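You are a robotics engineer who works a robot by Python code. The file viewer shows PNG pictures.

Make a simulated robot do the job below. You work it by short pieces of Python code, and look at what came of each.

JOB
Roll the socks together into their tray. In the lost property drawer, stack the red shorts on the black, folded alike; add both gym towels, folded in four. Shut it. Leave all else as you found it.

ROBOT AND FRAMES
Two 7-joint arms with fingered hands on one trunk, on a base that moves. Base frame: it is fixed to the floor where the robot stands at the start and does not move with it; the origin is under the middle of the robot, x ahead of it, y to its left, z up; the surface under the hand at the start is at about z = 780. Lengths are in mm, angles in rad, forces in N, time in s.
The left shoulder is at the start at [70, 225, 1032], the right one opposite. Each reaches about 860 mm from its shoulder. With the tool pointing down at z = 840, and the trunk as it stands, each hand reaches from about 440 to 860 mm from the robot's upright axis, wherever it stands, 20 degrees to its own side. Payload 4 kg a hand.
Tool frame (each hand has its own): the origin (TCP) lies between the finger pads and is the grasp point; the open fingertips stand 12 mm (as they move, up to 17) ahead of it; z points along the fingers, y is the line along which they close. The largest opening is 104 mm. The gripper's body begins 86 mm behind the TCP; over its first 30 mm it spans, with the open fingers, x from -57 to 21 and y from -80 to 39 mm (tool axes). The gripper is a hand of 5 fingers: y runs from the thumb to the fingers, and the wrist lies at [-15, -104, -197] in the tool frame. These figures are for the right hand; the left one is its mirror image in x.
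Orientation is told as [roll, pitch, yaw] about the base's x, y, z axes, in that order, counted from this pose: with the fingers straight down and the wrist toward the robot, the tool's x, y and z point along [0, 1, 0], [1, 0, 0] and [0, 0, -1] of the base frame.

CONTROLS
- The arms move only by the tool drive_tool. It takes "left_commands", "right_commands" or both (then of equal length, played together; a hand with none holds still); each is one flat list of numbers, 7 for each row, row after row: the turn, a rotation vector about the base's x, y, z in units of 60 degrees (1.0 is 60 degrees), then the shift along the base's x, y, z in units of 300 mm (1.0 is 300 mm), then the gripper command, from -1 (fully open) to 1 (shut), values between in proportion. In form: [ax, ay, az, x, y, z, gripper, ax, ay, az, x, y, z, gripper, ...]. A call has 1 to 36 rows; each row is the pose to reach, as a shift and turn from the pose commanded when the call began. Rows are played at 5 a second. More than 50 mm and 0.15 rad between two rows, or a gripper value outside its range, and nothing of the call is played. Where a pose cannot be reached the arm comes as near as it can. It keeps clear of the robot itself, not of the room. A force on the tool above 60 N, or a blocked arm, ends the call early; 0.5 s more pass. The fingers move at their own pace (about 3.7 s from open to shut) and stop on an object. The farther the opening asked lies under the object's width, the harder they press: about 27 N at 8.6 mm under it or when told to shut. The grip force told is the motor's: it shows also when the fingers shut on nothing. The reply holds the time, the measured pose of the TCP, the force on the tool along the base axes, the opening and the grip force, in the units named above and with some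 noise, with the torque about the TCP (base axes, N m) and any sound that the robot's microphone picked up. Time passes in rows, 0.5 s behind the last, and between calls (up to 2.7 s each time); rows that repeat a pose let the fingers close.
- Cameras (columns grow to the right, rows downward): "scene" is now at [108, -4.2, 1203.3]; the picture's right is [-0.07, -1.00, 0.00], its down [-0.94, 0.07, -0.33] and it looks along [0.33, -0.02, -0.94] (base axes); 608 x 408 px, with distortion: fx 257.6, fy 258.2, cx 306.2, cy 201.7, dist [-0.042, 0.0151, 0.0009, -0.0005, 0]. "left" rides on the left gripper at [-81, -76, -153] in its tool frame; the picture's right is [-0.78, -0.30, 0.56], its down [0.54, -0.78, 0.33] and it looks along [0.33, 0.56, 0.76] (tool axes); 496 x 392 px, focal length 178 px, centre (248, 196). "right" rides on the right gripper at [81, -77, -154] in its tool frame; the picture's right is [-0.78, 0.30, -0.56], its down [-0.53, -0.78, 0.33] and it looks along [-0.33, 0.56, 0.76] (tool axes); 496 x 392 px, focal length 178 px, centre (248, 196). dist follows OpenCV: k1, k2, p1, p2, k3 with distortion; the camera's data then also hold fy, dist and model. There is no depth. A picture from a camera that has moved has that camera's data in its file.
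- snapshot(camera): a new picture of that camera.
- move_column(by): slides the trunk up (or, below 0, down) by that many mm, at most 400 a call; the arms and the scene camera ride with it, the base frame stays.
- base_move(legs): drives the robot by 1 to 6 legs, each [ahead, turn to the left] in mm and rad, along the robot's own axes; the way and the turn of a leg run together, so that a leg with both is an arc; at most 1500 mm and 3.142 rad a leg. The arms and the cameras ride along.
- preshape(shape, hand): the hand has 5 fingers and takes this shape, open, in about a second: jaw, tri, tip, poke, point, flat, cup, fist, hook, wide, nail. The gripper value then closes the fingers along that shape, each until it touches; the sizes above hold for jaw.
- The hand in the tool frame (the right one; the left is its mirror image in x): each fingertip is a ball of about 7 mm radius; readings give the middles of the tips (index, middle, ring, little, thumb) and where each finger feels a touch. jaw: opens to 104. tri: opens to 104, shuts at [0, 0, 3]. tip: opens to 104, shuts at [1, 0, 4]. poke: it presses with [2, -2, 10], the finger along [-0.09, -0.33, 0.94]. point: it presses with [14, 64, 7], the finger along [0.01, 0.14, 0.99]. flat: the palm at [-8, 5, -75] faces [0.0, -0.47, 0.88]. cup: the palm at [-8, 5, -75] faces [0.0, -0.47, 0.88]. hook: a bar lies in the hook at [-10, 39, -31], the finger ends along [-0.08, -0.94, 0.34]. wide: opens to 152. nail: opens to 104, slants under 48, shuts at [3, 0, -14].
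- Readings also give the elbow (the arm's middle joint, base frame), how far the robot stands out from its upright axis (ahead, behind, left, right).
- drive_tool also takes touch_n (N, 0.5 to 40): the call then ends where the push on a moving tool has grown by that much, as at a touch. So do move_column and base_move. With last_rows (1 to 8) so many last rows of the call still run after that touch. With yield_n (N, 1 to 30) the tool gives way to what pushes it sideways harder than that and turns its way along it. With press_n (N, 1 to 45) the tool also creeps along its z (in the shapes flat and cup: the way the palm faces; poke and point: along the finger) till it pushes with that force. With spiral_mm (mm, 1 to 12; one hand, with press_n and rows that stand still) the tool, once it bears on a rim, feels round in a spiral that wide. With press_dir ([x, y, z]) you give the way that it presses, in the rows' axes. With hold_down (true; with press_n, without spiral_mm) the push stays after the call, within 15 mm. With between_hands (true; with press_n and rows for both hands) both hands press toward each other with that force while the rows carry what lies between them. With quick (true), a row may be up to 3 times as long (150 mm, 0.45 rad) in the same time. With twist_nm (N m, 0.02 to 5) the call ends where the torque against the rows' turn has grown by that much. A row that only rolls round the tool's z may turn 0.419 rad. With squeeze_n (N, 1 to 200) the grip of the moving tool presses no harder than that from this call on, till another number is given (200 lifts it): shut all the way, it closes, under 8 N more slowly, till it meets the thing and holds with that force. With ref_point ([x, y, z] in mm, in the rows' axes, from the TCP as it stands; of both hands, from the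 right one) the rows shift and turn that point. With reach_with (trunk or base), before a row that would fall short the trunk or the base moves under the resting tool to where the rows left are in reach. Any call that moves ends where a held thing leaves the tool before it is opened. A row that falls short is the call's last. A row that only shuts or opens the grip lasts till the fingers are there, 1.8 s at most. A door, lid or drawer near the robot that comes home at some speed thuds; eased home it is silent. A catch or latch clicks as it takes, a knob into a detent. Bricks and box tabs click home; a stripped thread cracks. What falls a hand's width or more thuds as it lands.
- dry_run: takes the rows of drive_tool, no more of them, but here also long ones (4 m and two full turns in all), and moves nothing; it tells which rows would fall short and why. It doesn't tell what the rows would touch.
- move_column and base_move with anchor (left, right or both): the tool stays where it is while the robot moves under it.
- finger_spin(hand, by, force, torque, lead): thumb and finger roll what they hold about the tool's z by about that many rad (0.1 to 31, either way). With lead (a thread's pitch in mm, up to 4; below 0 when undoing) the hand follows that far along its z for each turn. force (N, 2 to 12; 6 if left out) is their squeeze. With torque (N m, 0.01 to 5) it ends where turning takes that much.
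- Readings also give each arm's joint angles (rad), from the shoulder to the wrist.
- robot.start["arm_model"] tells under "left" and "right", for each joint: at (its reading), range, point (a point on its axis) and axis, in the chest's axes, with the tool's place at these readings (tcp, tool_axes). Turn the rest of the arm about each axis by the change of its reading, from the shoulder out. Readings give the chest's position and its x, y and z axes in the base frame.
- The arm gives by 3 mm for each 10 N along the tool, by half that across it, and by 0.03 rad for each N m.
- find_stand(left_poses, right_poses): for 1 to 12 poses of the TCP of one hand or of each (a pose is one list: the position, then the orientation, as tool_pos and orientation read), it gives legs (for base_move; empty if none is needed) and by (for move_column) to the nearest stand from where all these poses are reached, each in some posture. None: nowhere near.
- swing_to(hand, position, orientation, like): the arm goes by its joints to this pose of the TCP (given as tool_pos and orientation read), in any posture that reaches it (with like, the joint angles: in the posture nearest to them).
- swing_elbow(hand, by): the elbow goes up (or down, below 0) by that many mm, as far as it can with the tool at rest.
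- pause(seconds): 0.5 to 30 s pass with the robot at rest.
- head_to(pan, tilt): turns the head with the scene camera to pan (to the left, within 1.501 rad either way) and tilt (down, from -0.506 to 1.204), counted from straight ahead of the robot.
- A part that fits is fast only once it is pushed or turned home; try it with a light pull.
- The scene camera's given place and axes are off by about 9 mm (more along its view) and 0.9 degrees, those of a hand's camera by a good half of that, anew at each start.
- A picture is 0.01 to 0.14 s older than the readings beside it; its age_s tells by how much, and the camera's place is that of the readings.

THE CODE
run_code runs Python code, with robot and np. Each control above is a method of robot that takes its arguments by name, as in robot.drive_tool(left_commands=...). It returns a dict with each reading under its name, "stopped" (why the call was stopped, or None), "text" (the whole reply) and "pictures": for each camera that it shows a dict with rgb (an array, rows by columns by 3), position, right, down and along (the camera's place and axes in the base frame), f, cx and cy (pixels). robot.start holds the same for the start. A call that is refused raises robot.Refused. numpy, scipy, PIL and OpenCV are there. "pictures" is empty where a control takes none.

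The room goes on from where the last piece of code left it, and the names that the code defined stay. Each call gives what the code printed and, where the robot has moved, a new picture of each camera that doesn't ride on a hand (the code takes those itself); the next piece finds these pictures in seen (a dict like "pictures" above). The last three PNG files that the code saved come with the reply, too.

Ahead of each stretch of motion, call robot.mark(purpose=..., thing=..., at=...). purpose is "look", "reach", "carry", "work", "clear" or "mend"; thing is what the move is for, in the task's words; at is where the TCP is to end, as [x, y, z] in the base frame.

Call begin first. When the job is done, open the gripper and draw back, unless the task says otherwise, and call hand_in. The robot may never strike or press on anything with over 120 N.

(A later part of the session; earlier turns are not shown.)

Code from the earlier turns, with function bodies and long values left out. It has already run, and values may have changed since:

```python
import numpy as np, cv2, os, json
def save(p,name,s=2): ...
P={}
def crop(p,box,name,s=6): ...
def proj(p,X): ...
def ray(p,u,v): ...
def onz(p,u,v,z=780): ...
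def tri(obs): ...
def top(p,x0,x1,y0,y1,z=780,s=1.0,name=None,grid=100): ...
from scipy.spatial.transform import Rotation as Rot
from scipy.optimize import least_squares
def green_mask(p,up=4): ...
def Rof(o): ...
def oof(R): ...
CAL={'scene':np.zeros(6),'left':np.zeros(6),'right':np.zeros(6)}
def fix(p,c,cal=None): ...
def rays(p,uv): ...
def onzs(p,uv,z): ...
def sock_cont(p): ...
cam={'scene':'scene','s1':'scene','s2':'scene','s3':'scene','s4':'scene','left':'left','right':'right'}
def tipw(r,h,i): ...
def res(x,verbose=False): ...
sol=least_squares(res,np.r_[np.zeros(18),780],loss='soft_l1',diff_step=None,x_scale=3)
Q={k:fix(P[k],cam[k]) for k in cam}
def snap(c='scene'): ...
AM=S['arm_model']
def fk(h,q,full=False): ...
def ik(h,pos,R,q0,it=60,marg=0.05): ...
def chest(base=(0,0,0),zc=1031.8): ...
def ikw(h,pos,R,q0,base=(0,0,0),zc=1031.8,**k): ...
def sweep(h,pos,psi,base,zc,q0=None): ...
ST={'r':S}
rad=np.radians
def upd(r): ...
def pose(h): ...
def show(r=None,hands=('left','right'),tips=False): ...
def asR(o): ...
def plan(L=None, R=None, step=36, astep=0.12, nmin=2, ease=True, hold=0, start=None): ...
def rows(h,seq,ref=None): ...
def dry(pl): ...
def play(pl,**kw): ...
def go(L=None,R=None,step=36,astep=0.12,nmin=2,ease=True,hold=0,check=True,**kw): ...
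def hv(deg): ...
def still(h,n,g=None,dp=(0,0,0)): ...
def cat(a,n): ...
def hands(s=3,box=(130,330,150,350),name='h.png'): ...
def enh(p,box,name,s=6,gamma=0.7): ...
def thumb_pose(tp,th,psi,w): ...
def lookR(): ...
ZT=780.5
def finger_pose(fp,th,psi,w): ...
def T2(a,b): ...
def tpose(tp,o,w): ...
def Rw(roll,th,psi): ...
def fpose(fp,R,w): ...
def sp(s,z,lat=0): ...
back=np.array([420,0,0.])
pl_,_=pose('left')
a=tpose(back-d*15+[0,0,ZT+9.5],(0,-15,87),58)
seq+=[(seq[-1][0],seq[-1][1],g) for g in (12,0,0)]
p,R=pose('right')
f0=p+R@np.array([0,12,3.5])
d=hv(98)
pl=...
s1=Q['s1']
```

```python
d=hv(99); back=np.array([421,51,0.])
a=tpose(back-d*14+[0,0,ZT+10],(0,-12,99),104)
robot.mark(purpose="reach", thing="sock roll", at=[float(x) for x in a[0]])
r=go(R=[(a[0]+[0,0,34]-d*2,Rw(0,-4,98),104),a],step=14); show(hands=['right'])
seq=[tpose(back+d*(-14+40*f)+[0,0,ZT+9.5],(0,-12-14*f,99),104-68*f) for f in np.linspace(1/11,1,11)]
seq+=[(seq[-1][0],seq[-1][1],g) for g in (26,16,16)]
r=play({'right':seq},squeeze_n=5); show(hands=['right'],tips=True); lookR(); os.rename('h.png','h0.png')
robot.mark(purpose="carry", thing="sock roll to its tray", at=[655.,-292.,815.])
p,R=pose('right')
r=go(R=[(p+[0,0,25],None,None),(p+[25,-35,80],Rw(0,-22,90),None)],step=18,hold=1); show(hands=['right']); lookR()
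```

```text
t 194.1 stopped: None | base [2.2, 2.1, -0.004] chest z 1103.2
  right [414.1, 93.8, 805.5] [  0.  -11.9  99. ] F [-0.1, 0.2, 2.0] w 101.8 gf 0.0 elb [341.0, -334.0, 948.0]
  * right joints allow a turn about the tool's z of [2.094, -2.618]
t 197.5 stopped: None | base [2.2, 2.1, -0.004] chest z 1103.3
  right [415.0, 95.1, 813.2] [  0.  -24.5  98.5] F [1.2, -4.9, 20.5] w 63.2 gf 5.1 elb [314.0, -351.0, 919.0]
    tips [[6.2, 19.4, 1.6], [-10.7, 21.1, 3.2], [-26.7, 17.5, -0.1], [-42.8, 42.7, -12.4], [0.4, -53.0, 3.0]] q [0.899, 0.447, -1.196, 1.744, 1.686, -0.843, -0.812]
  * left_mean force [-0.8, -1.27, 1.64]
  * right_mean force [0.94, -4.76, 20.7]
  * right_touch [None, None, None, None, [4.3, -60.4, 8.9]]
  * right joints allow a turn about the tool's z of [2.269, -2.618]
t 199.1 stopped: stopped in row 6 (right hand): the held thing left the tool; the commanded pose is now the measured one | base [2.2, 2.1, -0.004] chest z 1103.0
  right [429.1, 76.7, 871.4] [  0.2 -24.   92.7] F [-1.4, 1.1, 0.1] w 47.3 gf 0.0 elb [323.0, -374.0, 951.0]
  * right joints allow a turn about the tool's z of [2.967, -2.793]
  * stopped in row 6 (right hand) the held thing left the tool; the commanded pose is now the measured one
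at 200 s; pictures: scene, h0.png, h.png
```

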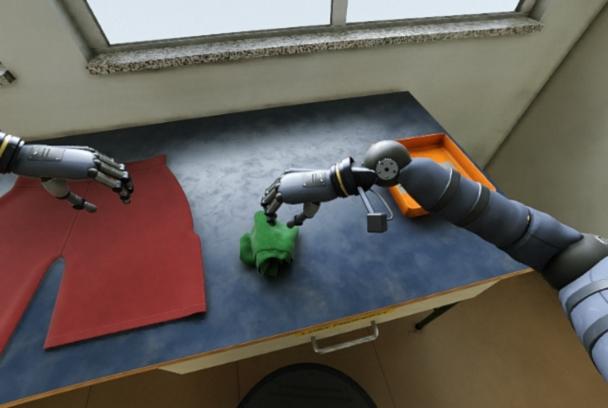

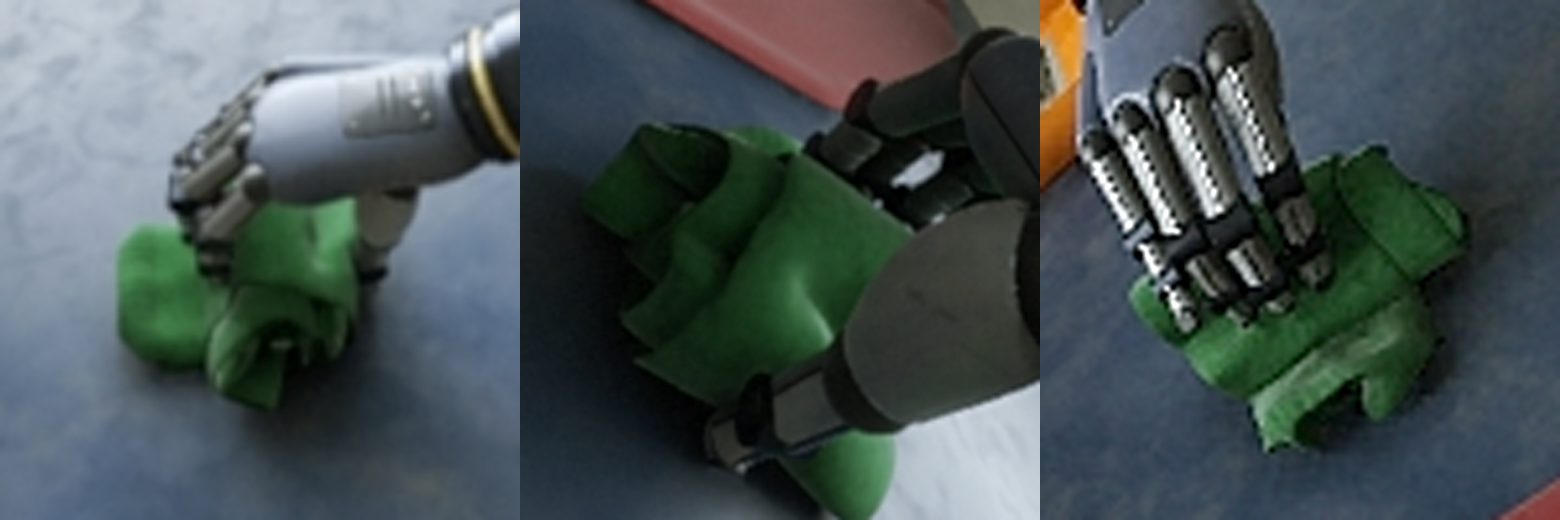

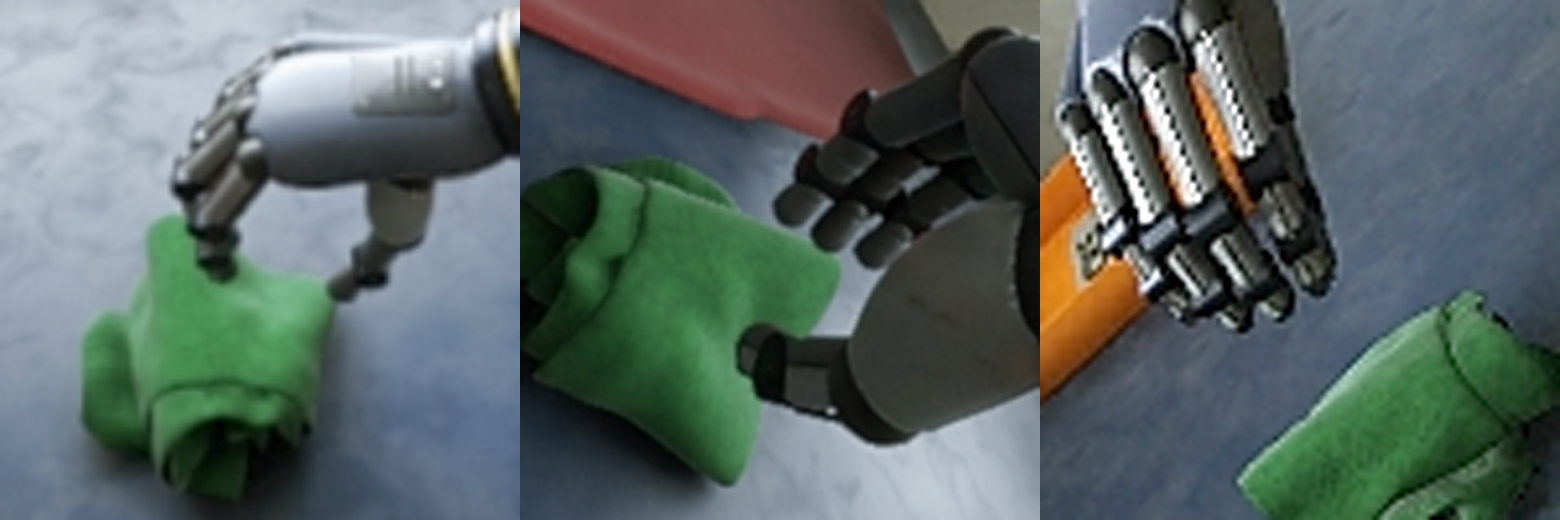

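```python
top(P['s'],280,580,-200,300,z=808,s=2.4,name='t1.png',grid=50)
d=hv(99); back=np.array([413,50,0.])
a=tpose(back-d*14+[0,0,ZT+13],(0,-8,99),104)
robot.mark(purpose="mend", thing="sock roll", at=[float(x) for x in a[0]])
r=go(R=[(a[0]+[4,0,52],Rw(0,-10,98),104)],step=14,astep=0.06,hold=4,squeeze_n=10); show(hands=['right'])
r=go(R=[a],step=16); show(hands=['right']); lookR(); os.rename('h.png','h0.png')
seq=[tpose(back+d*(-14+40*f)+[0,0,ZT+13-1.5*f],(0,-8-10*f**2,99),104-72*f) for f in np.linspace(1/13,1,13)]
seq+=[(seq[-1][0],seq[-1][1],g) for g in (20,8,0)]
r=play({'right':seq},squeeze_n=9); show(hands=['right'],tips=True); lookR()
```

```text
t 203.3 stopped: None | base [2.2, 2.1, -0.004] chest z 1103.0
  right [409.9, 94.3, 856.0] [  0.2 -10.2  97.9] F [1.3, -0.7, 2.3] w 98.3 gf 0.1 elb [356.0, -333.0, 977.1]
  * left_mean force [-0.51, -1.62, 1.69]
  * right_mean force [1.3, -0.63, 2.22]
  * right joints allow a turn about the tool's z of [2.967, -2.793]
t 204.7 stopped: None | base [2.2, 2.1, -0.004] chest z 1103.0
  right [406.0, 93.9, 804.5] [ 0.  -7.7 99. ] F [-1.4, -0.2, 1.0] w 98.3 gf 0.0 elb [349.0, -327.0, 957.0]
  * right joints allow a turn about the tool's z of [1.92, -2.793]
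t 208.7 stopped: None | base [2.2, 2.1, -0.004] chest z 1103.0
  right [405.7, 96.3, 801.9] [ -0.3 -18.1  99.1] F [-0.8, -0.8, 1.7] w 22.6 gf 8.7 elb [325.0, -346.0, 931.0]
    tips [[6.4, 16.4, 3.3], [-11.2, 15.6, 3.1], [-27.5, 14.4, 0.6], [-42.1, 14.5, -12.7], [1.2, -14.3, 1.0]] q [0.956, 0.431, -1.272, 1.778, 1.569, -0.864, -0.675]
  * left_mean force [-0.55, -1.66, 1.66]
  * right_mean force [-0.82, -0.77, 1.78]
  * right joints allow a turn about the tool's z of [2.094, -2.793]
at 209 s; pictures: scene, t1.png, h0.png, h.png
```

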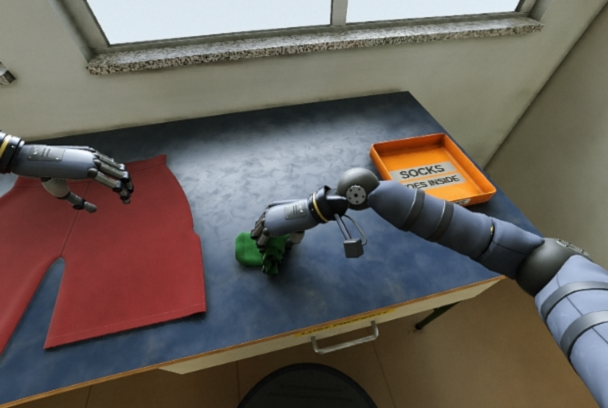

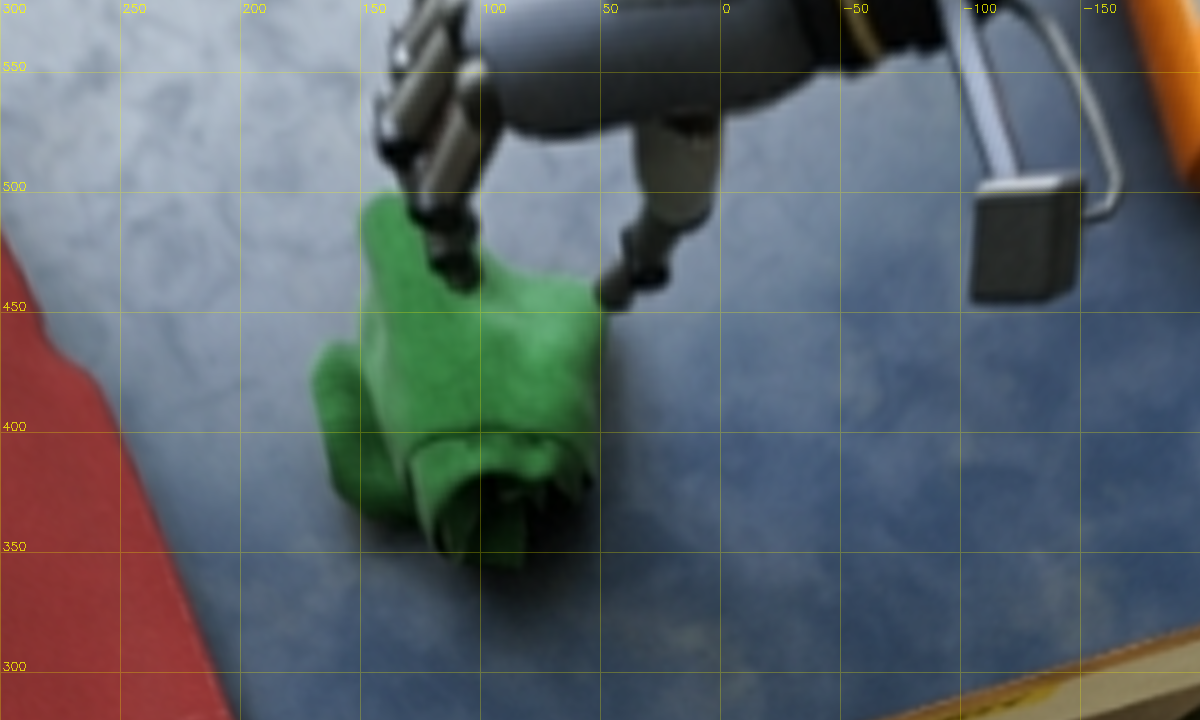

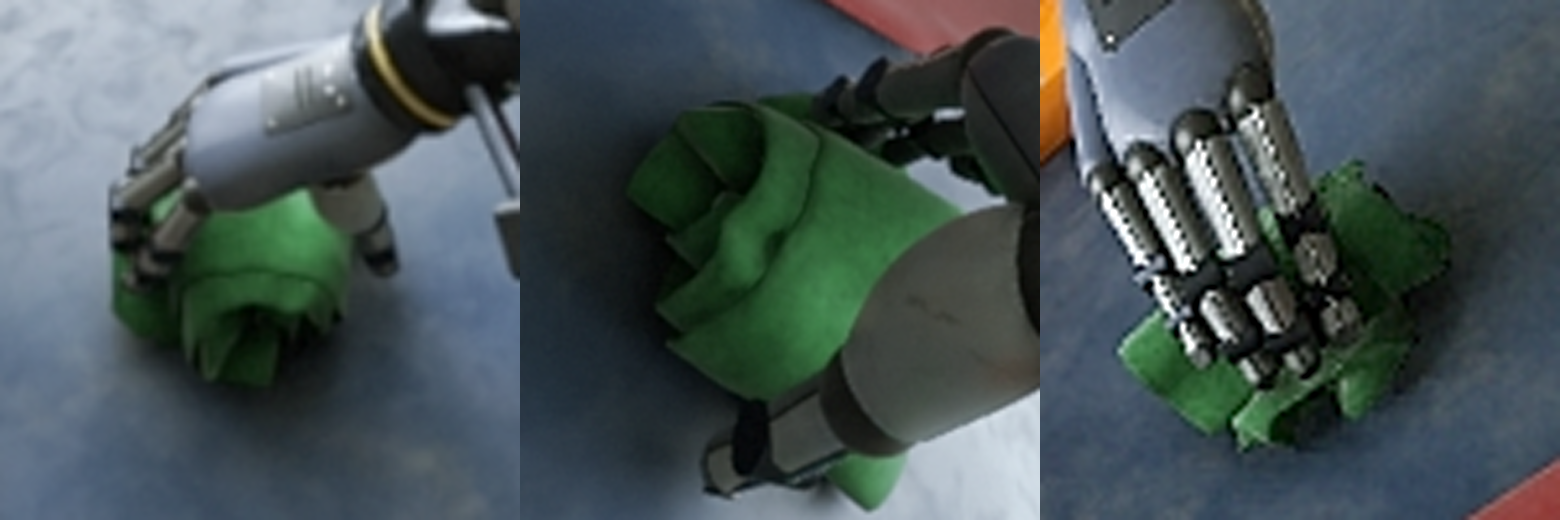

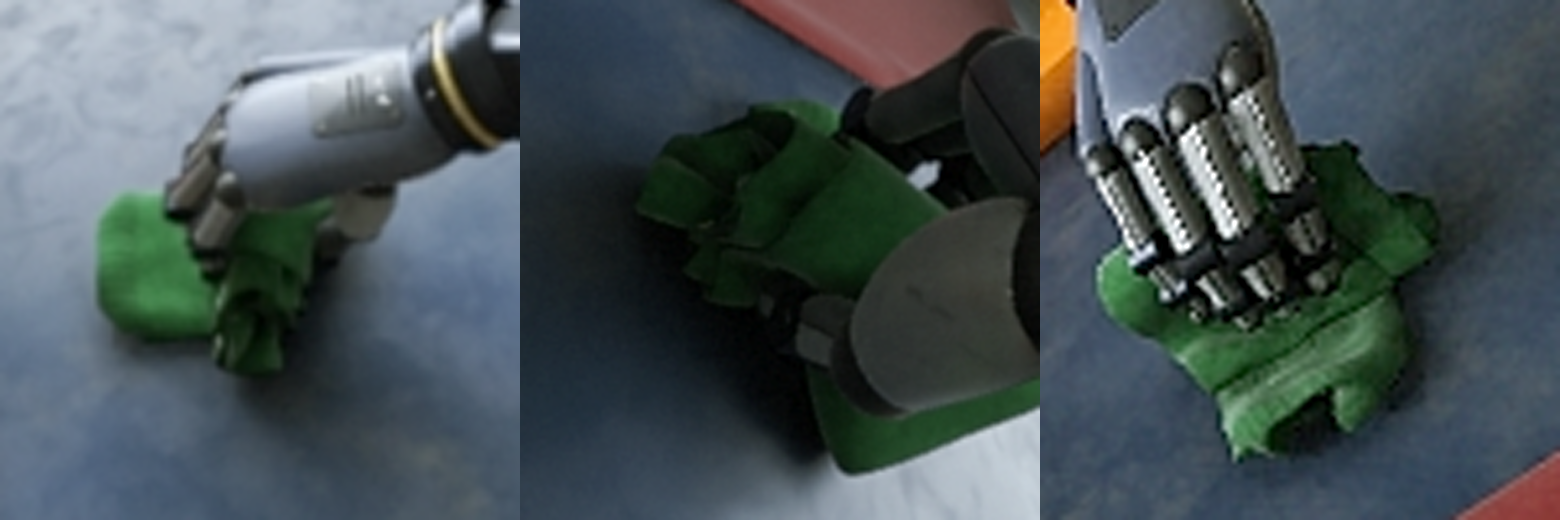

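```python
robot.mark(purpose="carry", thing="sock roll to its tray", at=[660.,-290.,815.])
p,R=pose('right')
pl=plan(R=[(p+[2,-2,30],None,None),([450,30,900],Rw(0,-18,85),None),([570,-170,915],Rw(0,-16,50),None),([650,-285,885],Rw(0,-14,18),None)],step=26,hold=1); print(dry(pl))
r=play(pl); show(hands=['right']); lookR(); enh(P['r'],(120,100,400,380),'c2.png',3,0.6)
```

```text
(True, 23, ['every row is in reach'])
t 213.8 stopped: None | base [2.2, 2.1, -0.004] chest z 1103.5
  right [650.1, -284.4, 885.1] [  0.2 -13.9  18.1] F [-1.5, -0.7, 0.7] w 14.2 gf 8.6 elb [243.0, -495.0, 1021.0]
  * right joints allow a turn about the tool's z of [2.967, -2.269]
at 214 s; pictures: scene, h.png, c2.png
```

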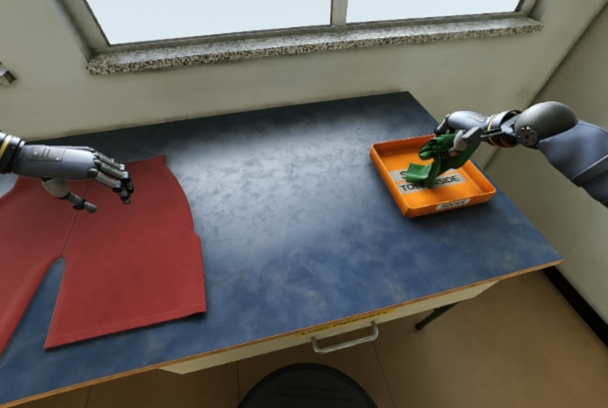

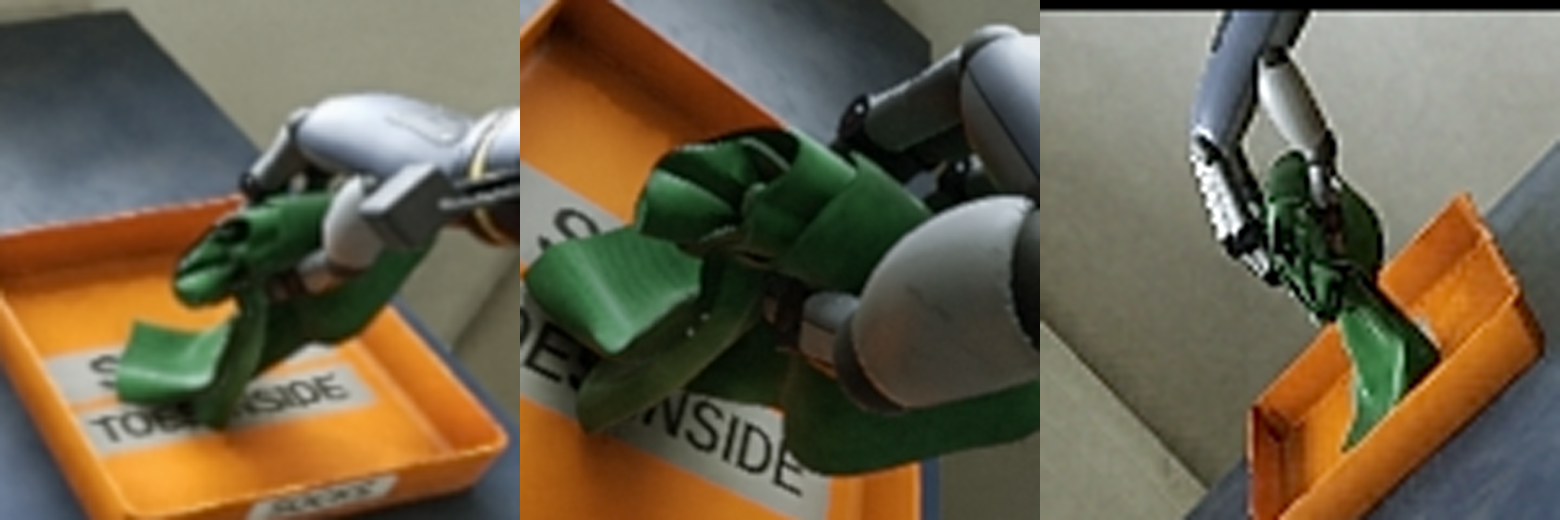

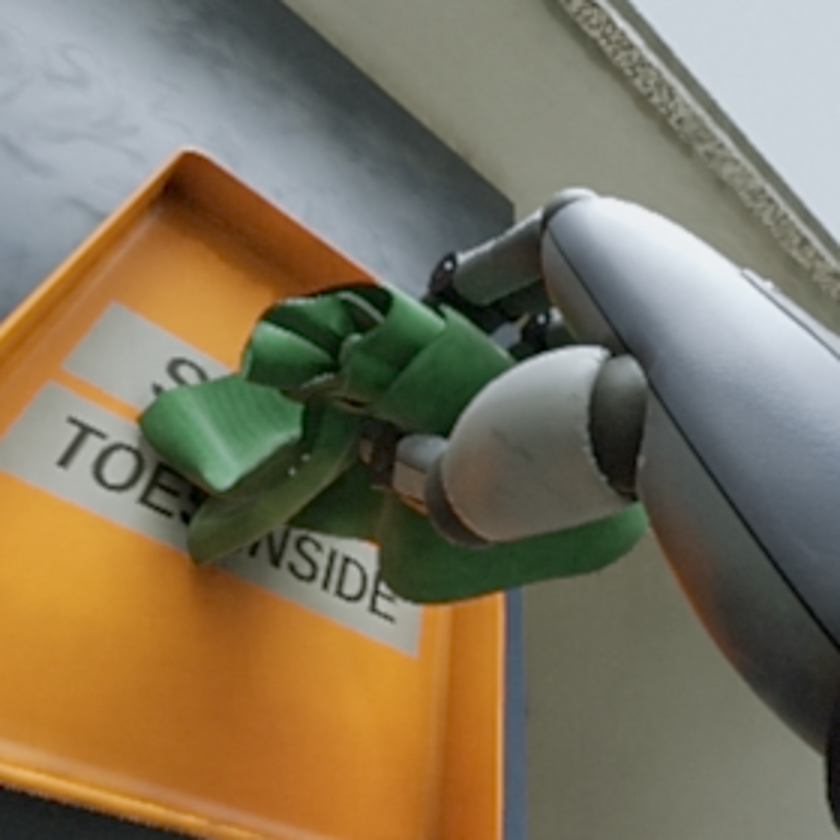

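```python
d=hv(17); c=np.array([668,-286,0.])
r=go(R=[(c+d*22+[0,0,886],Rw(0,-22,17),None),(c+d*16+[0,0,864],Rw(0,-26,17),None),(c-d*26+[0,0,840],Rw(0,-24,17),None),(c-d*30+[0,0,822],Rw(0,-14,17),None)],step=10,hold=1); show(hands=['right']); lookR(); enh(P['r'],(120,100,400,380),'c2.png',3,0.6)
```

```text
t 217.9 stopped: None | base [2.2, 2.1, -0.004] chest z 1103.1
  right [639.1, -294.7, 821.7] [ -0.1 -14.   17.1] F [-0.8, -0.4, 1.9] w 11.3 gf 8.9 elb [227.0, -498.0, 1003.0]
  * right joints allow a turn about the tool's z of [2.967, -2.793]
at 218 s; pictures: scene, h.png, c2.png
```

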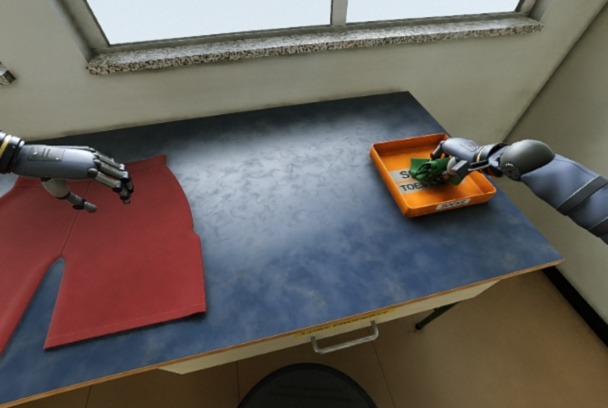

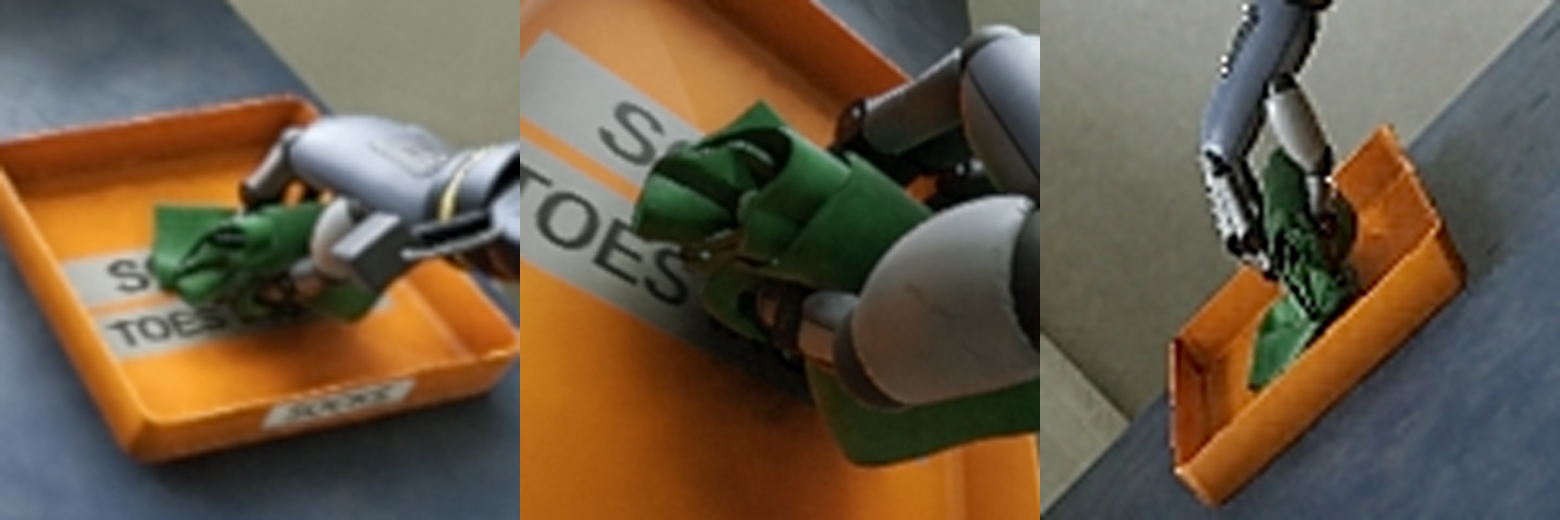

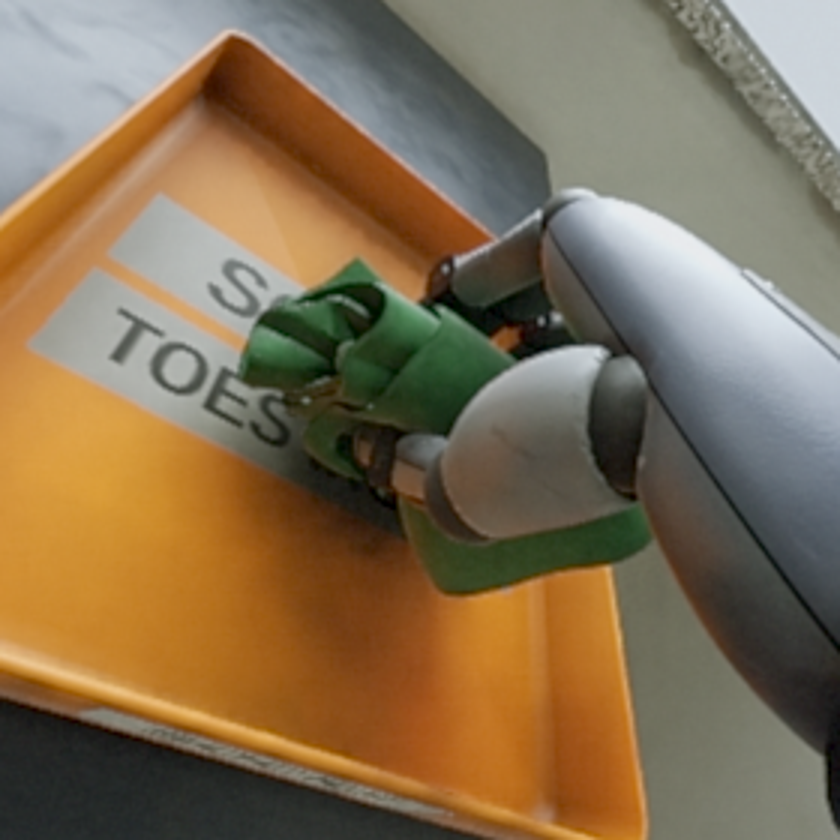

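```python
r=go(R=[(c-d*18+[0,0,823],Rw(0,8,17),None),(c-d*0+[0,0,816],Rw(0,26,17),None)],step=10); show(hands=['right'])
robot.mark(purpose="clear", thing="sock roll", at=[660.,-288.,910.])
p,R=pose('right'); f0=p+R@np.array([0,13,3.5])
r=go(R=[fpose(f0+d*18+[0,0,1],Rw(0,22,17),40),fpose(f0+d*50+[0,0,6],Rw(0,12,17),88),fpose(f0+d*56+[0,0,30],Rw(0,6,17),102),fpose(f0+d*50+[0,0,100],Rw(0,0,17),104)],step=18,hold=1); show(hands=['right']); lookR(); enh(P['r'],(120,130,380,340),'c2.png',4,0.6)
```

```text
t 220.4 stopped: None | base [2.2, 2.1, -0.004] chest z 1103.1
  right [668.2, -286.1, 816.9] [-0.1 26.1 16.8] F [-2.0, 0.6, 1.9] w 9.9 gf 8.5 elb [362.0, -366.0, 1037.0]
  * right joints allow a turn about the tool's z of [1.396, -0.349]
t 224.7 stopped: None | base [2.2, 2.1, -0.004] chest z 1102.6
  right [669.3, -285.9, 910.2] [ 0.1 -0.4 17. ] F [-0.3, -0.2, 0.2] w 103.5 gf 0.1 elb [296.0, -458.0, 1042.0]
  * right joints allow a turn about the tool's z of [2.269, -1.222]
at 225 s; pictures: scene, h.png, c2.png
```

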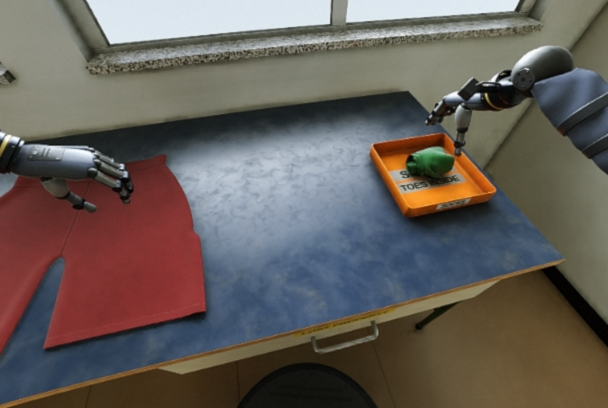

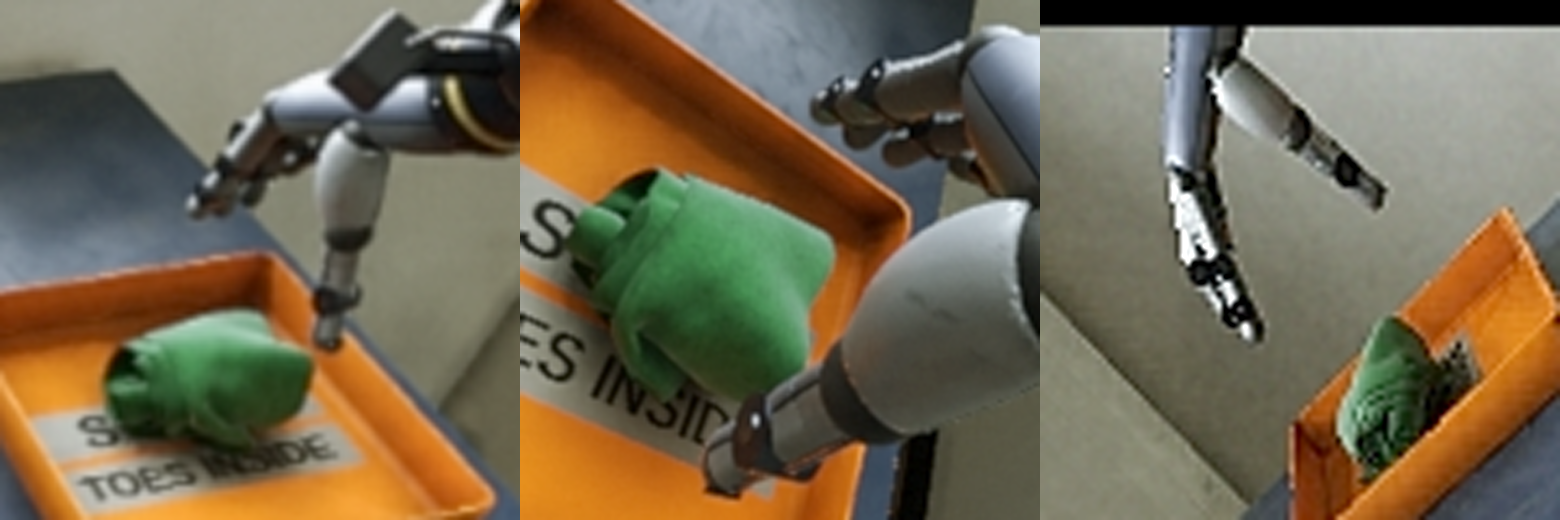

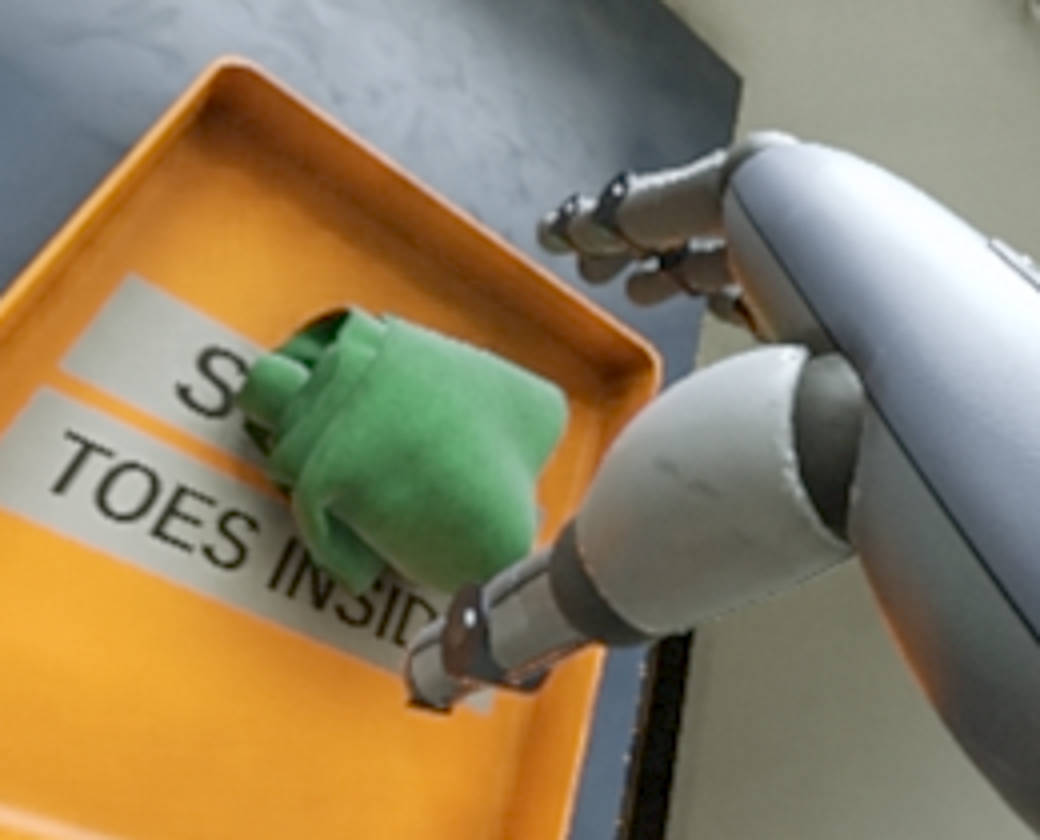

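```python
def res2(x):
    o=res(x); o[-1]=(x[18]-780.5)/0.3; return o
sol=least_squares(res2,sol.x,loss='soft_l1',x_scale=3); print(sol.x.round(1)); cal,h=res(sol.x,True); CAL.update(cal)
Q={k:fix(P[k],cam[k]) for k in cam}
P['s']=snap(); P['l']=snap('left'); P['r']=snap('right')
for hh in ('left','right'):
    print(hh,[proj(P['s'],tipw(ST['r'],hh,i)).round(1) for i in (0,4)])
enh(P['s'],(150,270,520,400),'c1.png',4); enh(Q['scene'],(130,130,520,280),'c2.png',4); enh(Q['s4'],(170,220,290,408),'c3.png',4)
```

```text
[-5.800e+00 -5.200e+00  1.570e+01  4.000e+00 -7.500e+00 -7.700e+00
  2.600e+00 -3.900e+00 -1.500e+01 -1.000e+00  2.100e+00  1.350e+01
 -1.000e+00 -5.800e+00  5.900e+00 -3.000e-01  1.300e+00 -3.500e+00
  7.803e+02]
s1 0.7606105893650534
s2 1.055144339098671
left 2.4407815557901253
right 1.9166087085618975
s1 left 4 [ 1.  -0.7]
s1 left 0 [0.2 0.7]
s1 left 1 [0.7 1. ]
s1 right 4 [-0.5  0.1]
s1 right 0 [0.1 1.1]
s1 right 1 [-0.9  0.8]
scene left 4 [ 0.6 -0.6]
scene right 4 [-0.7  1.2]
s2 left 4 [0.4 0.8]
left left 4 [-2.1 -0.8]
right right 4 [ 1. -2.]
left left 0 [-0.5  2.4]
right right 0 [-0.  3.]
0 [[428.0, -542.0, 780.0], [429.0, -540.0, 780.0], [422.0, -540.0, 780.0]]
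1 [[-86.0, 1173.0, 780.0], [-87.0, 1184.0, 780.0]]
2 [[621.0, 1393.0, 780.0], [619.0, 1394.0, 780.0]]
3 [[1133.0, -333.0, 780.0], [1123.0, -328.0, 780.0], [1130.0, -329.0, 780.0]]
4 [[276.0, 211.0, 784.0], [276.0, 209.0, 784.0], [278.0, 210.0, 784.0]]
5 [[97.0, 821.0, 784.0], [97.0, 822.0, 784.0]]
6 [[608.0, 853.0, 784.0], [603.0, 848.0, 784.0]]
7 [[709.0, 464.0, 784.0], [706.0, 466.0, 784.0], [712.0, 472.0, 784.0]]
left [array([125.8, 200.9]), array([ 91.9, 208.9])]
right [array([427.3, 123.9]), array([456.3, 152.8])]
at 225 s; pictures: c1.png, c2.png, c3.png
```

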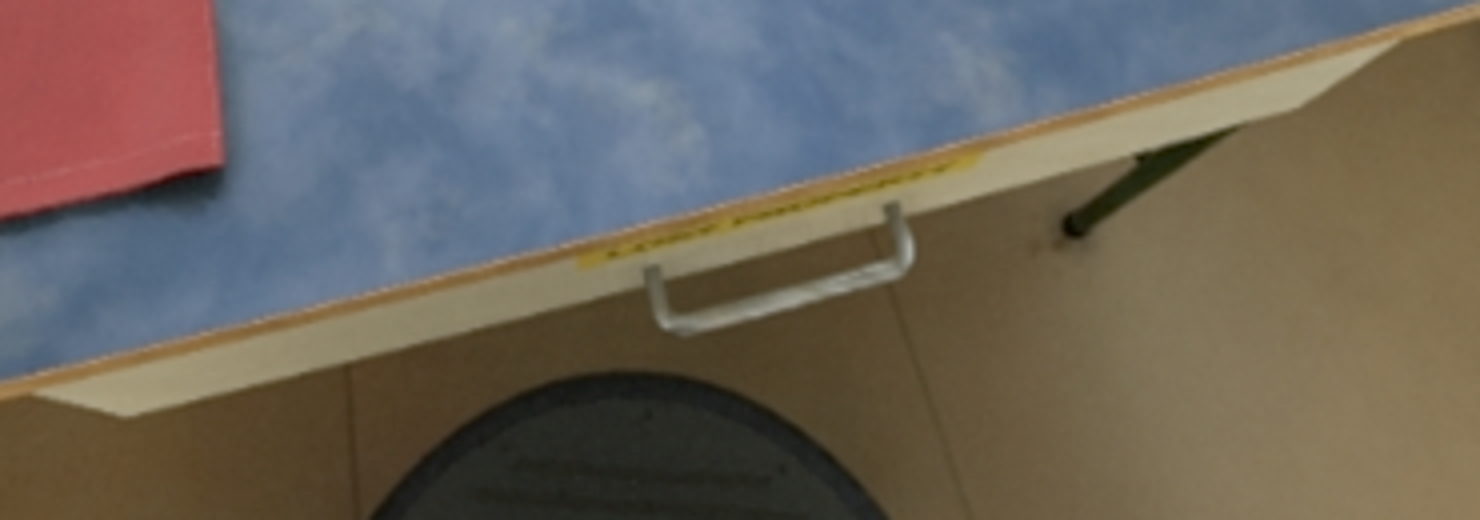

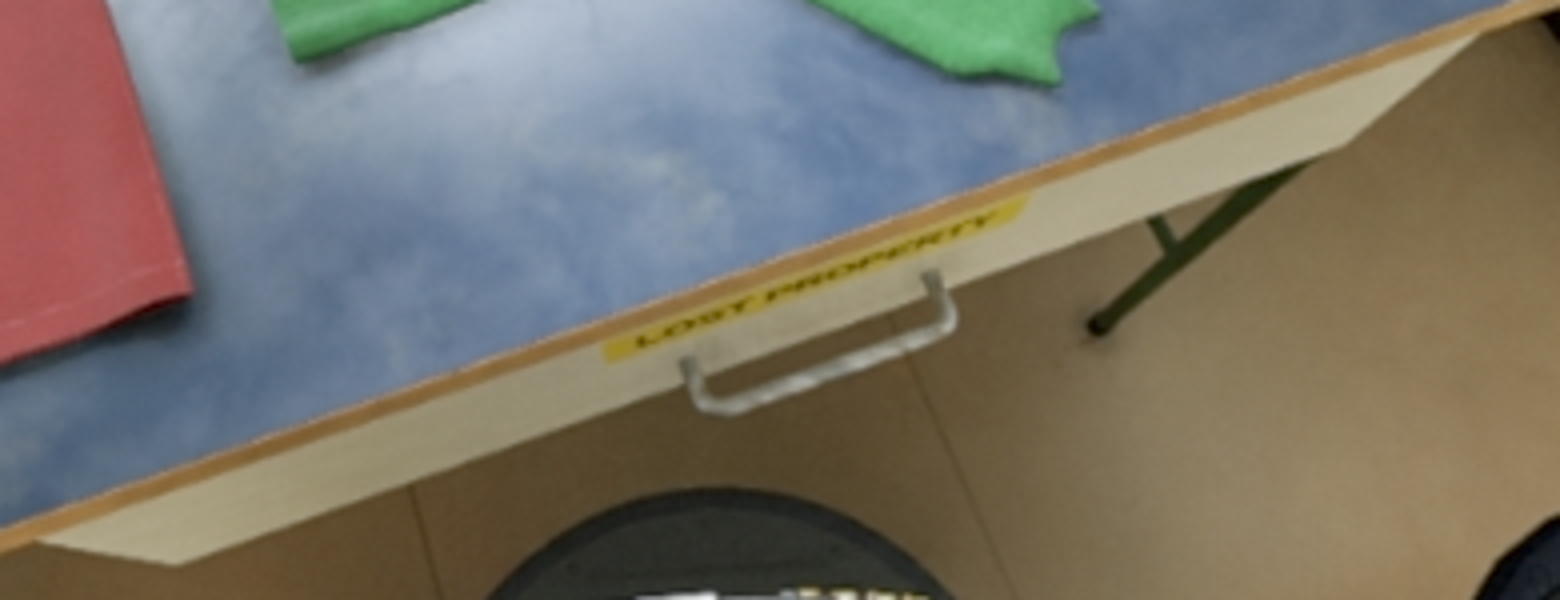

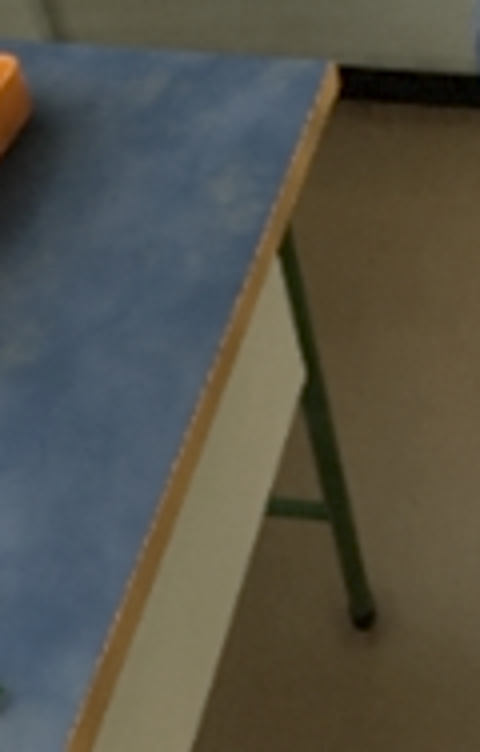

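```python
E=np.array([onz(P['s'],150+0/4,270+381/4,780.5),onz(P['s'],150+1480/4,270+4/4,780.5),onz(P['s'],150+740/4,270+196/4,780.5),onz(Q['scene'],130,130+525/4,780.5),onz(Q['scene'],130+1500/4,130+0/4,780.5),[426,-541,780.5],[-86,1178,780.5]])
print(E.round()); A_=np.polyfit(E[:,1],E[:,0],1); PHI=float(np.arctan(-A_[0])); print(A_,PHI,np.degrees(PHI))
O=np.array([np.polyval(A_,-541),-541,0.]); RT=Rot.from_euler('z',PHI).as_matrix(); PH=np.degrees(PHI)
def toT(X): return (np.asarray(X,float)-O)@RT
def W(u,v,z): return O+RT@np.array([u,v,z],float)
def onu(p,px,py,u):
    r=ray(p,px,py)@RT; o=toT(p['position']); return o+r*(u-o[0])/r[0]
a=lambda x,y:(P['s'],150+x/4-.5,270+y/4-.5); b=lambda x,y:(Q['scene'],130+x/4-.5,130+y/4-.5)
for nm,o in dict(footL=[a(652,270),b(688,360),(Q['s1'],307.5,389)],footR=[a(893,206),b(932,273),(Q['s1'],376.5,364.5)],cornL=[a(678,328),b(722,407)],cornR=[a(906,266),b(948,323),(Q['s1'],382,381)],botL=[a(128,418),b(178,566)],botR=[a(1298,106),b(1345,146),(Q['s4'],246,313.5)],topL=[a(38,393),b(38,541)],topR=[a(1402,39),b(1478,33),(Q['s4'],239,284)]).items():
    X,e=tri(o); print(nm,toT(X).round(),np.abs(e).max(),'| u=2:',onu(*o[0],2).round(),onu(*o[1],2).round())
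print('robot in T',toT([2.2,2.1,0]).round(),'black table',toT([-13,-694,0]).round(),toT([-489,-835,0]).round())
print('corners',toT([-86,1178,0]).round(),toT([620,1393,0]).round(),toT([1129,-330,0]).round())
```

```text
[[ 183.  280.  780.]
 [ 393. -429.  780.]
 [ 278.  -35.  780.]
 [ 184.  279.  780.]
 [ 387. -397.  780.]
 [ 426. -541.  780.]
 [ -86. 1178.  780.]]
[ -0.2984383  266.42452756] 0.2900234240373401 16.617118157272618
footL [ -2. 569. 683.] 0.5 | u=2: [  2. 569. 665.] [  2. 568. 668.]
footR [ -1. 431. 679.] 0.5 | u=2: [  2. 427. 666.] [  2. 427. 667.]
cornL [-32. 563. 686.] 0.5 | u=2: [  2. 544. 433.] [  2. 547. 531.]
cornR [-31. 437. 686.] 0.7 | u=2: [  2. 365. 431.] [  2. 386. 535.]
botL [  4. 867. 613.] 0.0 | u=2: [  2. 863. 624.] [  2. 864. 620.]
botR [  3. 132. 620.] 0.5 | u=2: [  2. 140. 630.] [  2. 131. 621.]
topL [ -7. 844. 776.] 0.9 | u=2: [  2. 861. 736.] [  2. 864. 744.]
topR [  1. 139. 748.] 1.6 | u=2: [  2. 135. 738.] [  2. 136. 748.]
robot in T [-253.  642.    0.] black table [-466.  -21.    0.] [-963.  -20.    0.]
corners [-1.000e+00  1.794e+03  0.000e+00] [ 737. 1798.    0.] [732.   2.   0.]
at 225 s; pictures: none, as the robot has not moved
```

```python
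def To(roll,th,psi): return Rw(roll,th,psi+PH)   # orientation with yaw counted from the table's inward direction
def stand(u,v,head): p=W(u,v,0); return (p[0],p[1],PHI+rad(head))
for v0 in (1095,):
  for zc in (950,1000,1030):
    b=stand(-253,v0,-90); q=np.array(ST['r']['right_joint angles']); out=[]
    for u in (-120,-28,-200,-330,-480):
        for _ in range(2): q,e,a=ikw('right',W(u,520,683),To(0,-60,0),q,b,zc)
        pts=fk('right',q,True)[2]; out.append((u,round(e),round(a,2),q.round(1).tolist(),(pts[3]+[0,0,zc]).round().tolist()))
    print(v0,zc); [print('   ',o) for o in out]
```

```text
1095 950
    (-120, 0, np.float64(0.0), [0.8, 0.0, -0.7, 0.9, 2.2, -1.1, -1.7], [312.0, -225.0, 725.0])
    (-28, 0, np.float64(0.0), [0.9, -0.2, -0.7, 0.6, 2.2, -1.1, -1.8], [326.0, -148.0, 755.0])
    (-200, 0, np.float64(0.0), [0.7, 0.2, -0.6, 1.0, 2.3, -1.2, -1.7], [300.0, -278.0, 719.0])
    (-330, 0, np.float64(0.0), [0.7, 0.4, -0.6, 1.0, 2.3, -1.4, -1.7], [285.0, -343.0, 728.0])
    (-480, 0, np.float64(0.0), [0.8, 0.5, -0.5, 0.6, 2.4, -1.8, -1.8], [297.0, -383.0, 769.0])
1095 1000
    (-120, 0, np.float64(0.0), [0.8, -0.0, -0.7, 0.6, 2.2, -1.2, -1.9], [314.0, -203.0, 778.0])
    (-28, 3, np.float64(0.01), [1.0, -0.3, -0.6, 0.1, 2.3, -1.2, -2.1], [336.0, -109.0, 842.0])
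    (-200, 0, np.float64(0.0), [0.7, 0.1, -0.6, 0.8, 2.3, -1.3, -1.8], [301.0, -257.0, 766.0])
    (-330, 0, np.float64(0.0), [0.7, 0.3, -0.6, 0.8, 2.3, -1.5, -1.8], [292.0, -322.0, 775.0])
    (-480, 3, np.float64(0.01), [1.0, 0.4, -0.6, 0.1, 2.3, -1.9, -2.0], [336.0, -341.0, 842.0])
1095 1030
    (-120, 0, np.float64(0.0), [0.8, -0.1, -0.6, 0.4, 2.3, -1.3, -2.0], [323.0, -180.0, 822.0])
    (-28, 82, np.float64(0.21), [0.9, -0.3, -0.6, 0.2, 2.2, -1.2, -2.1], [327.0, -113.0, 855.0])
    (-200, 0, np.float64(0.0), [0.8, 0.1, -0.6, 0.6, 2.2, -1.4, -1.9], [307.0, -238.0, 800.0])
    (-330, 0, np.float64(0.0), [0.8, 0.3, -0.5, 0.6, 2.3, -1.6, -1.9], [302.0, -302.0, 808.0])
    (-480, 14, np.float64(0.03), [1.0, 0.3, -0.5, 0.1, 2.2, -2.0, -2.1], [350.0, -322.0, 885.0])
at 225 s; pictures: none, as the robot has not moved
```

```python
robot.mark(purpose="reach", thing="lost property drawer's handle", at=[float(x) for x in W(-30,505,683)])
r=go(R=[([610,-240,935],Rw(0,-15,45),60),([530,-130,935],Rw(0,-38,85),34)],step=34); show()
upd(robot.head_to(pan=0.1,tilt=0.85))
x,y,hd=ST['r']['robot x, y, heading']; t=toT([x,y,0])
r=upd(robot.base_move(legs=[[0,float(PHI-np.pi/2-hd)],[float(t[1]-1095),0]])); show()
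x,y,hd=ST['r']['robot x, y, heading']; print(toT([x,y,0]),np.degrees(hd-PHI), ST['r']['stands out'])
P['s']=snap(); save(P['s'],'s.png',2)
```

```text
t 228.0 stopped: None | base [2.2, 2.1, -0.004] chest z 1102.4
  left [427.6, 410.5, 908.3] [  0.1  -5.1 -66.4] F [-0.8, -1.9, 1.0] w 48.1 gf 0.1 elb [83.0, 555.0, 1109.0]
  right [529.5, -130.5, 936.0] [ -0.4 -38.   85.1] F [0.7, -1.0, 2.0] w 35.4 gf 0.0 elb [251.0, -464.0, 962.0]
  * right joints allow a turn about the tool's z of [0.698, -2.269]
t 235.1 stopped: None | base [-123.6, 443.9, -1.311] chest z 1102.3
  left [385.9, 136.2, 907.7] [   0.    -5.  -141.3] F [-0.9, 0.5, -0.2] w 48.1 gf 0.0 elb [436.0, 507.0, 1109.0]
  right [-108.9, -103.2, 934.5] [ -0.2 -38.   10. ] F [-0.2, -0.1, 1.7] w 33.9 gf 0.1 elb [-504.0, 80.0, 962.1]
[-246.79184584 1101.47700605    0.        ] -91.73188509892354 [590.0, 270.0, 620.0, 540.0]
at 235 s; pictures: scene, s.png
```

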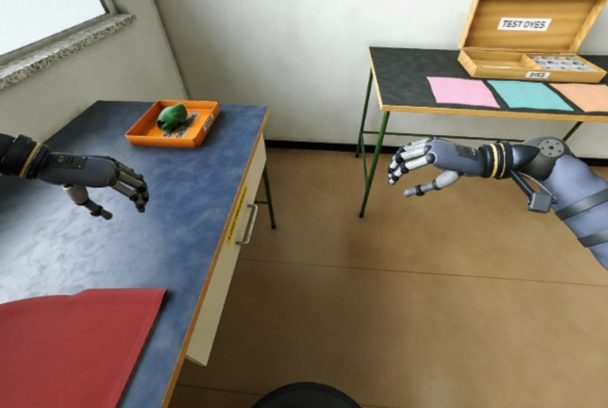

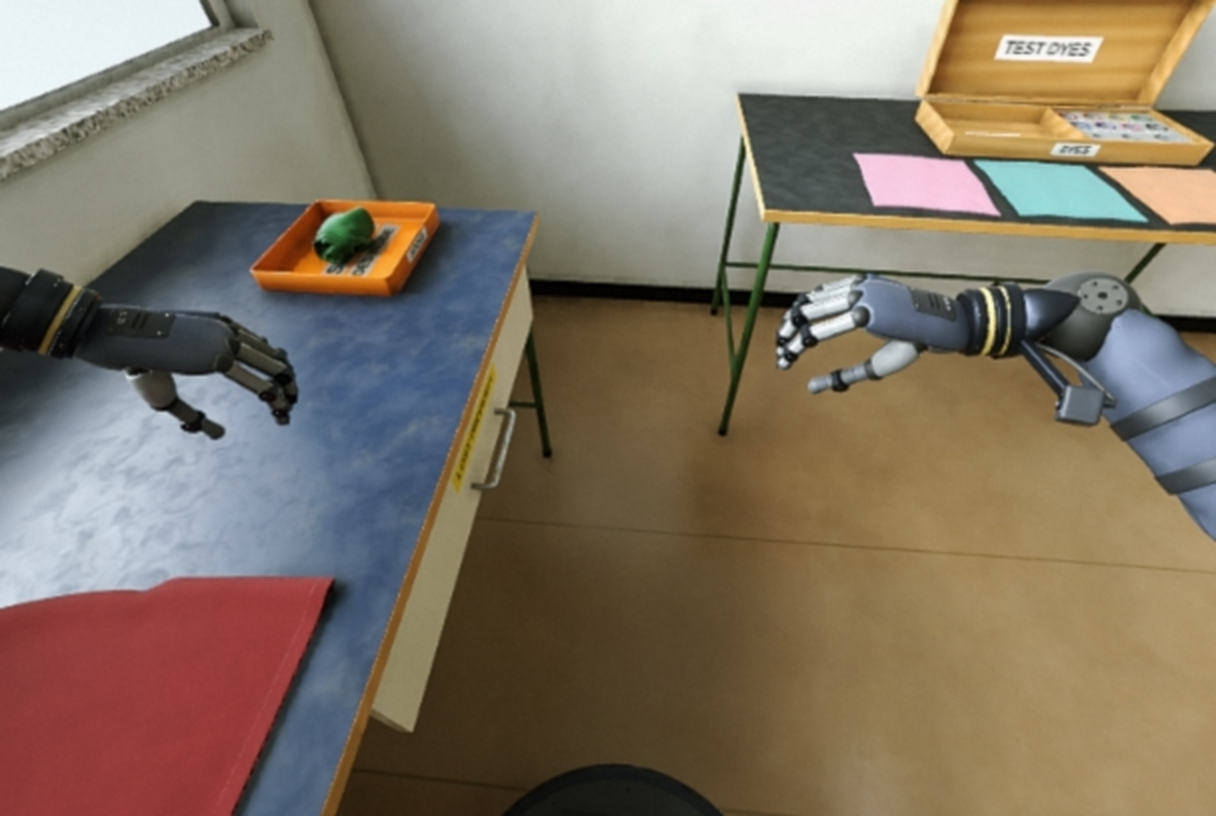

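```python
p=P['s']
for nm,(u,v) in dict(FR=(268.5,106),BR=(98,100.5),e1=(161,407),e2=(217.5,247),hem=(166.5,288.3)).items(): print(nm,toT(onz(p,u,v,780.5+(4 if nm=='hem' else 0))).round())
enh(p,(215,175,285,260),'c1.png',10)
for X in [(-2,569,683),(-32,563,686),(-1,431,679),(-31,437,686),(4,867,613),(3,132,620)]: print(X,((proj(p,W(*X))+.5-[215,175])*10).round())
```

```text
FR [ -1.   1. 780.]
BR [733.   0. 780.]
e1 [ -2. 947. 780.]
e2 [ -2. 653. 780.]
hem [ 71. 760. 784.]
(-2, 569, 683) [212. 653.]
(-32, 563, 686) [320. 637.]
(-1, 431, 679) [326. 292.]
(-31, 437, 686) [412. 298.]
(4, 867, 613) [ -88. 1923.]
(3, 132, 620) [ 514. -162.]
at 235 s; pictures: c1.png
```

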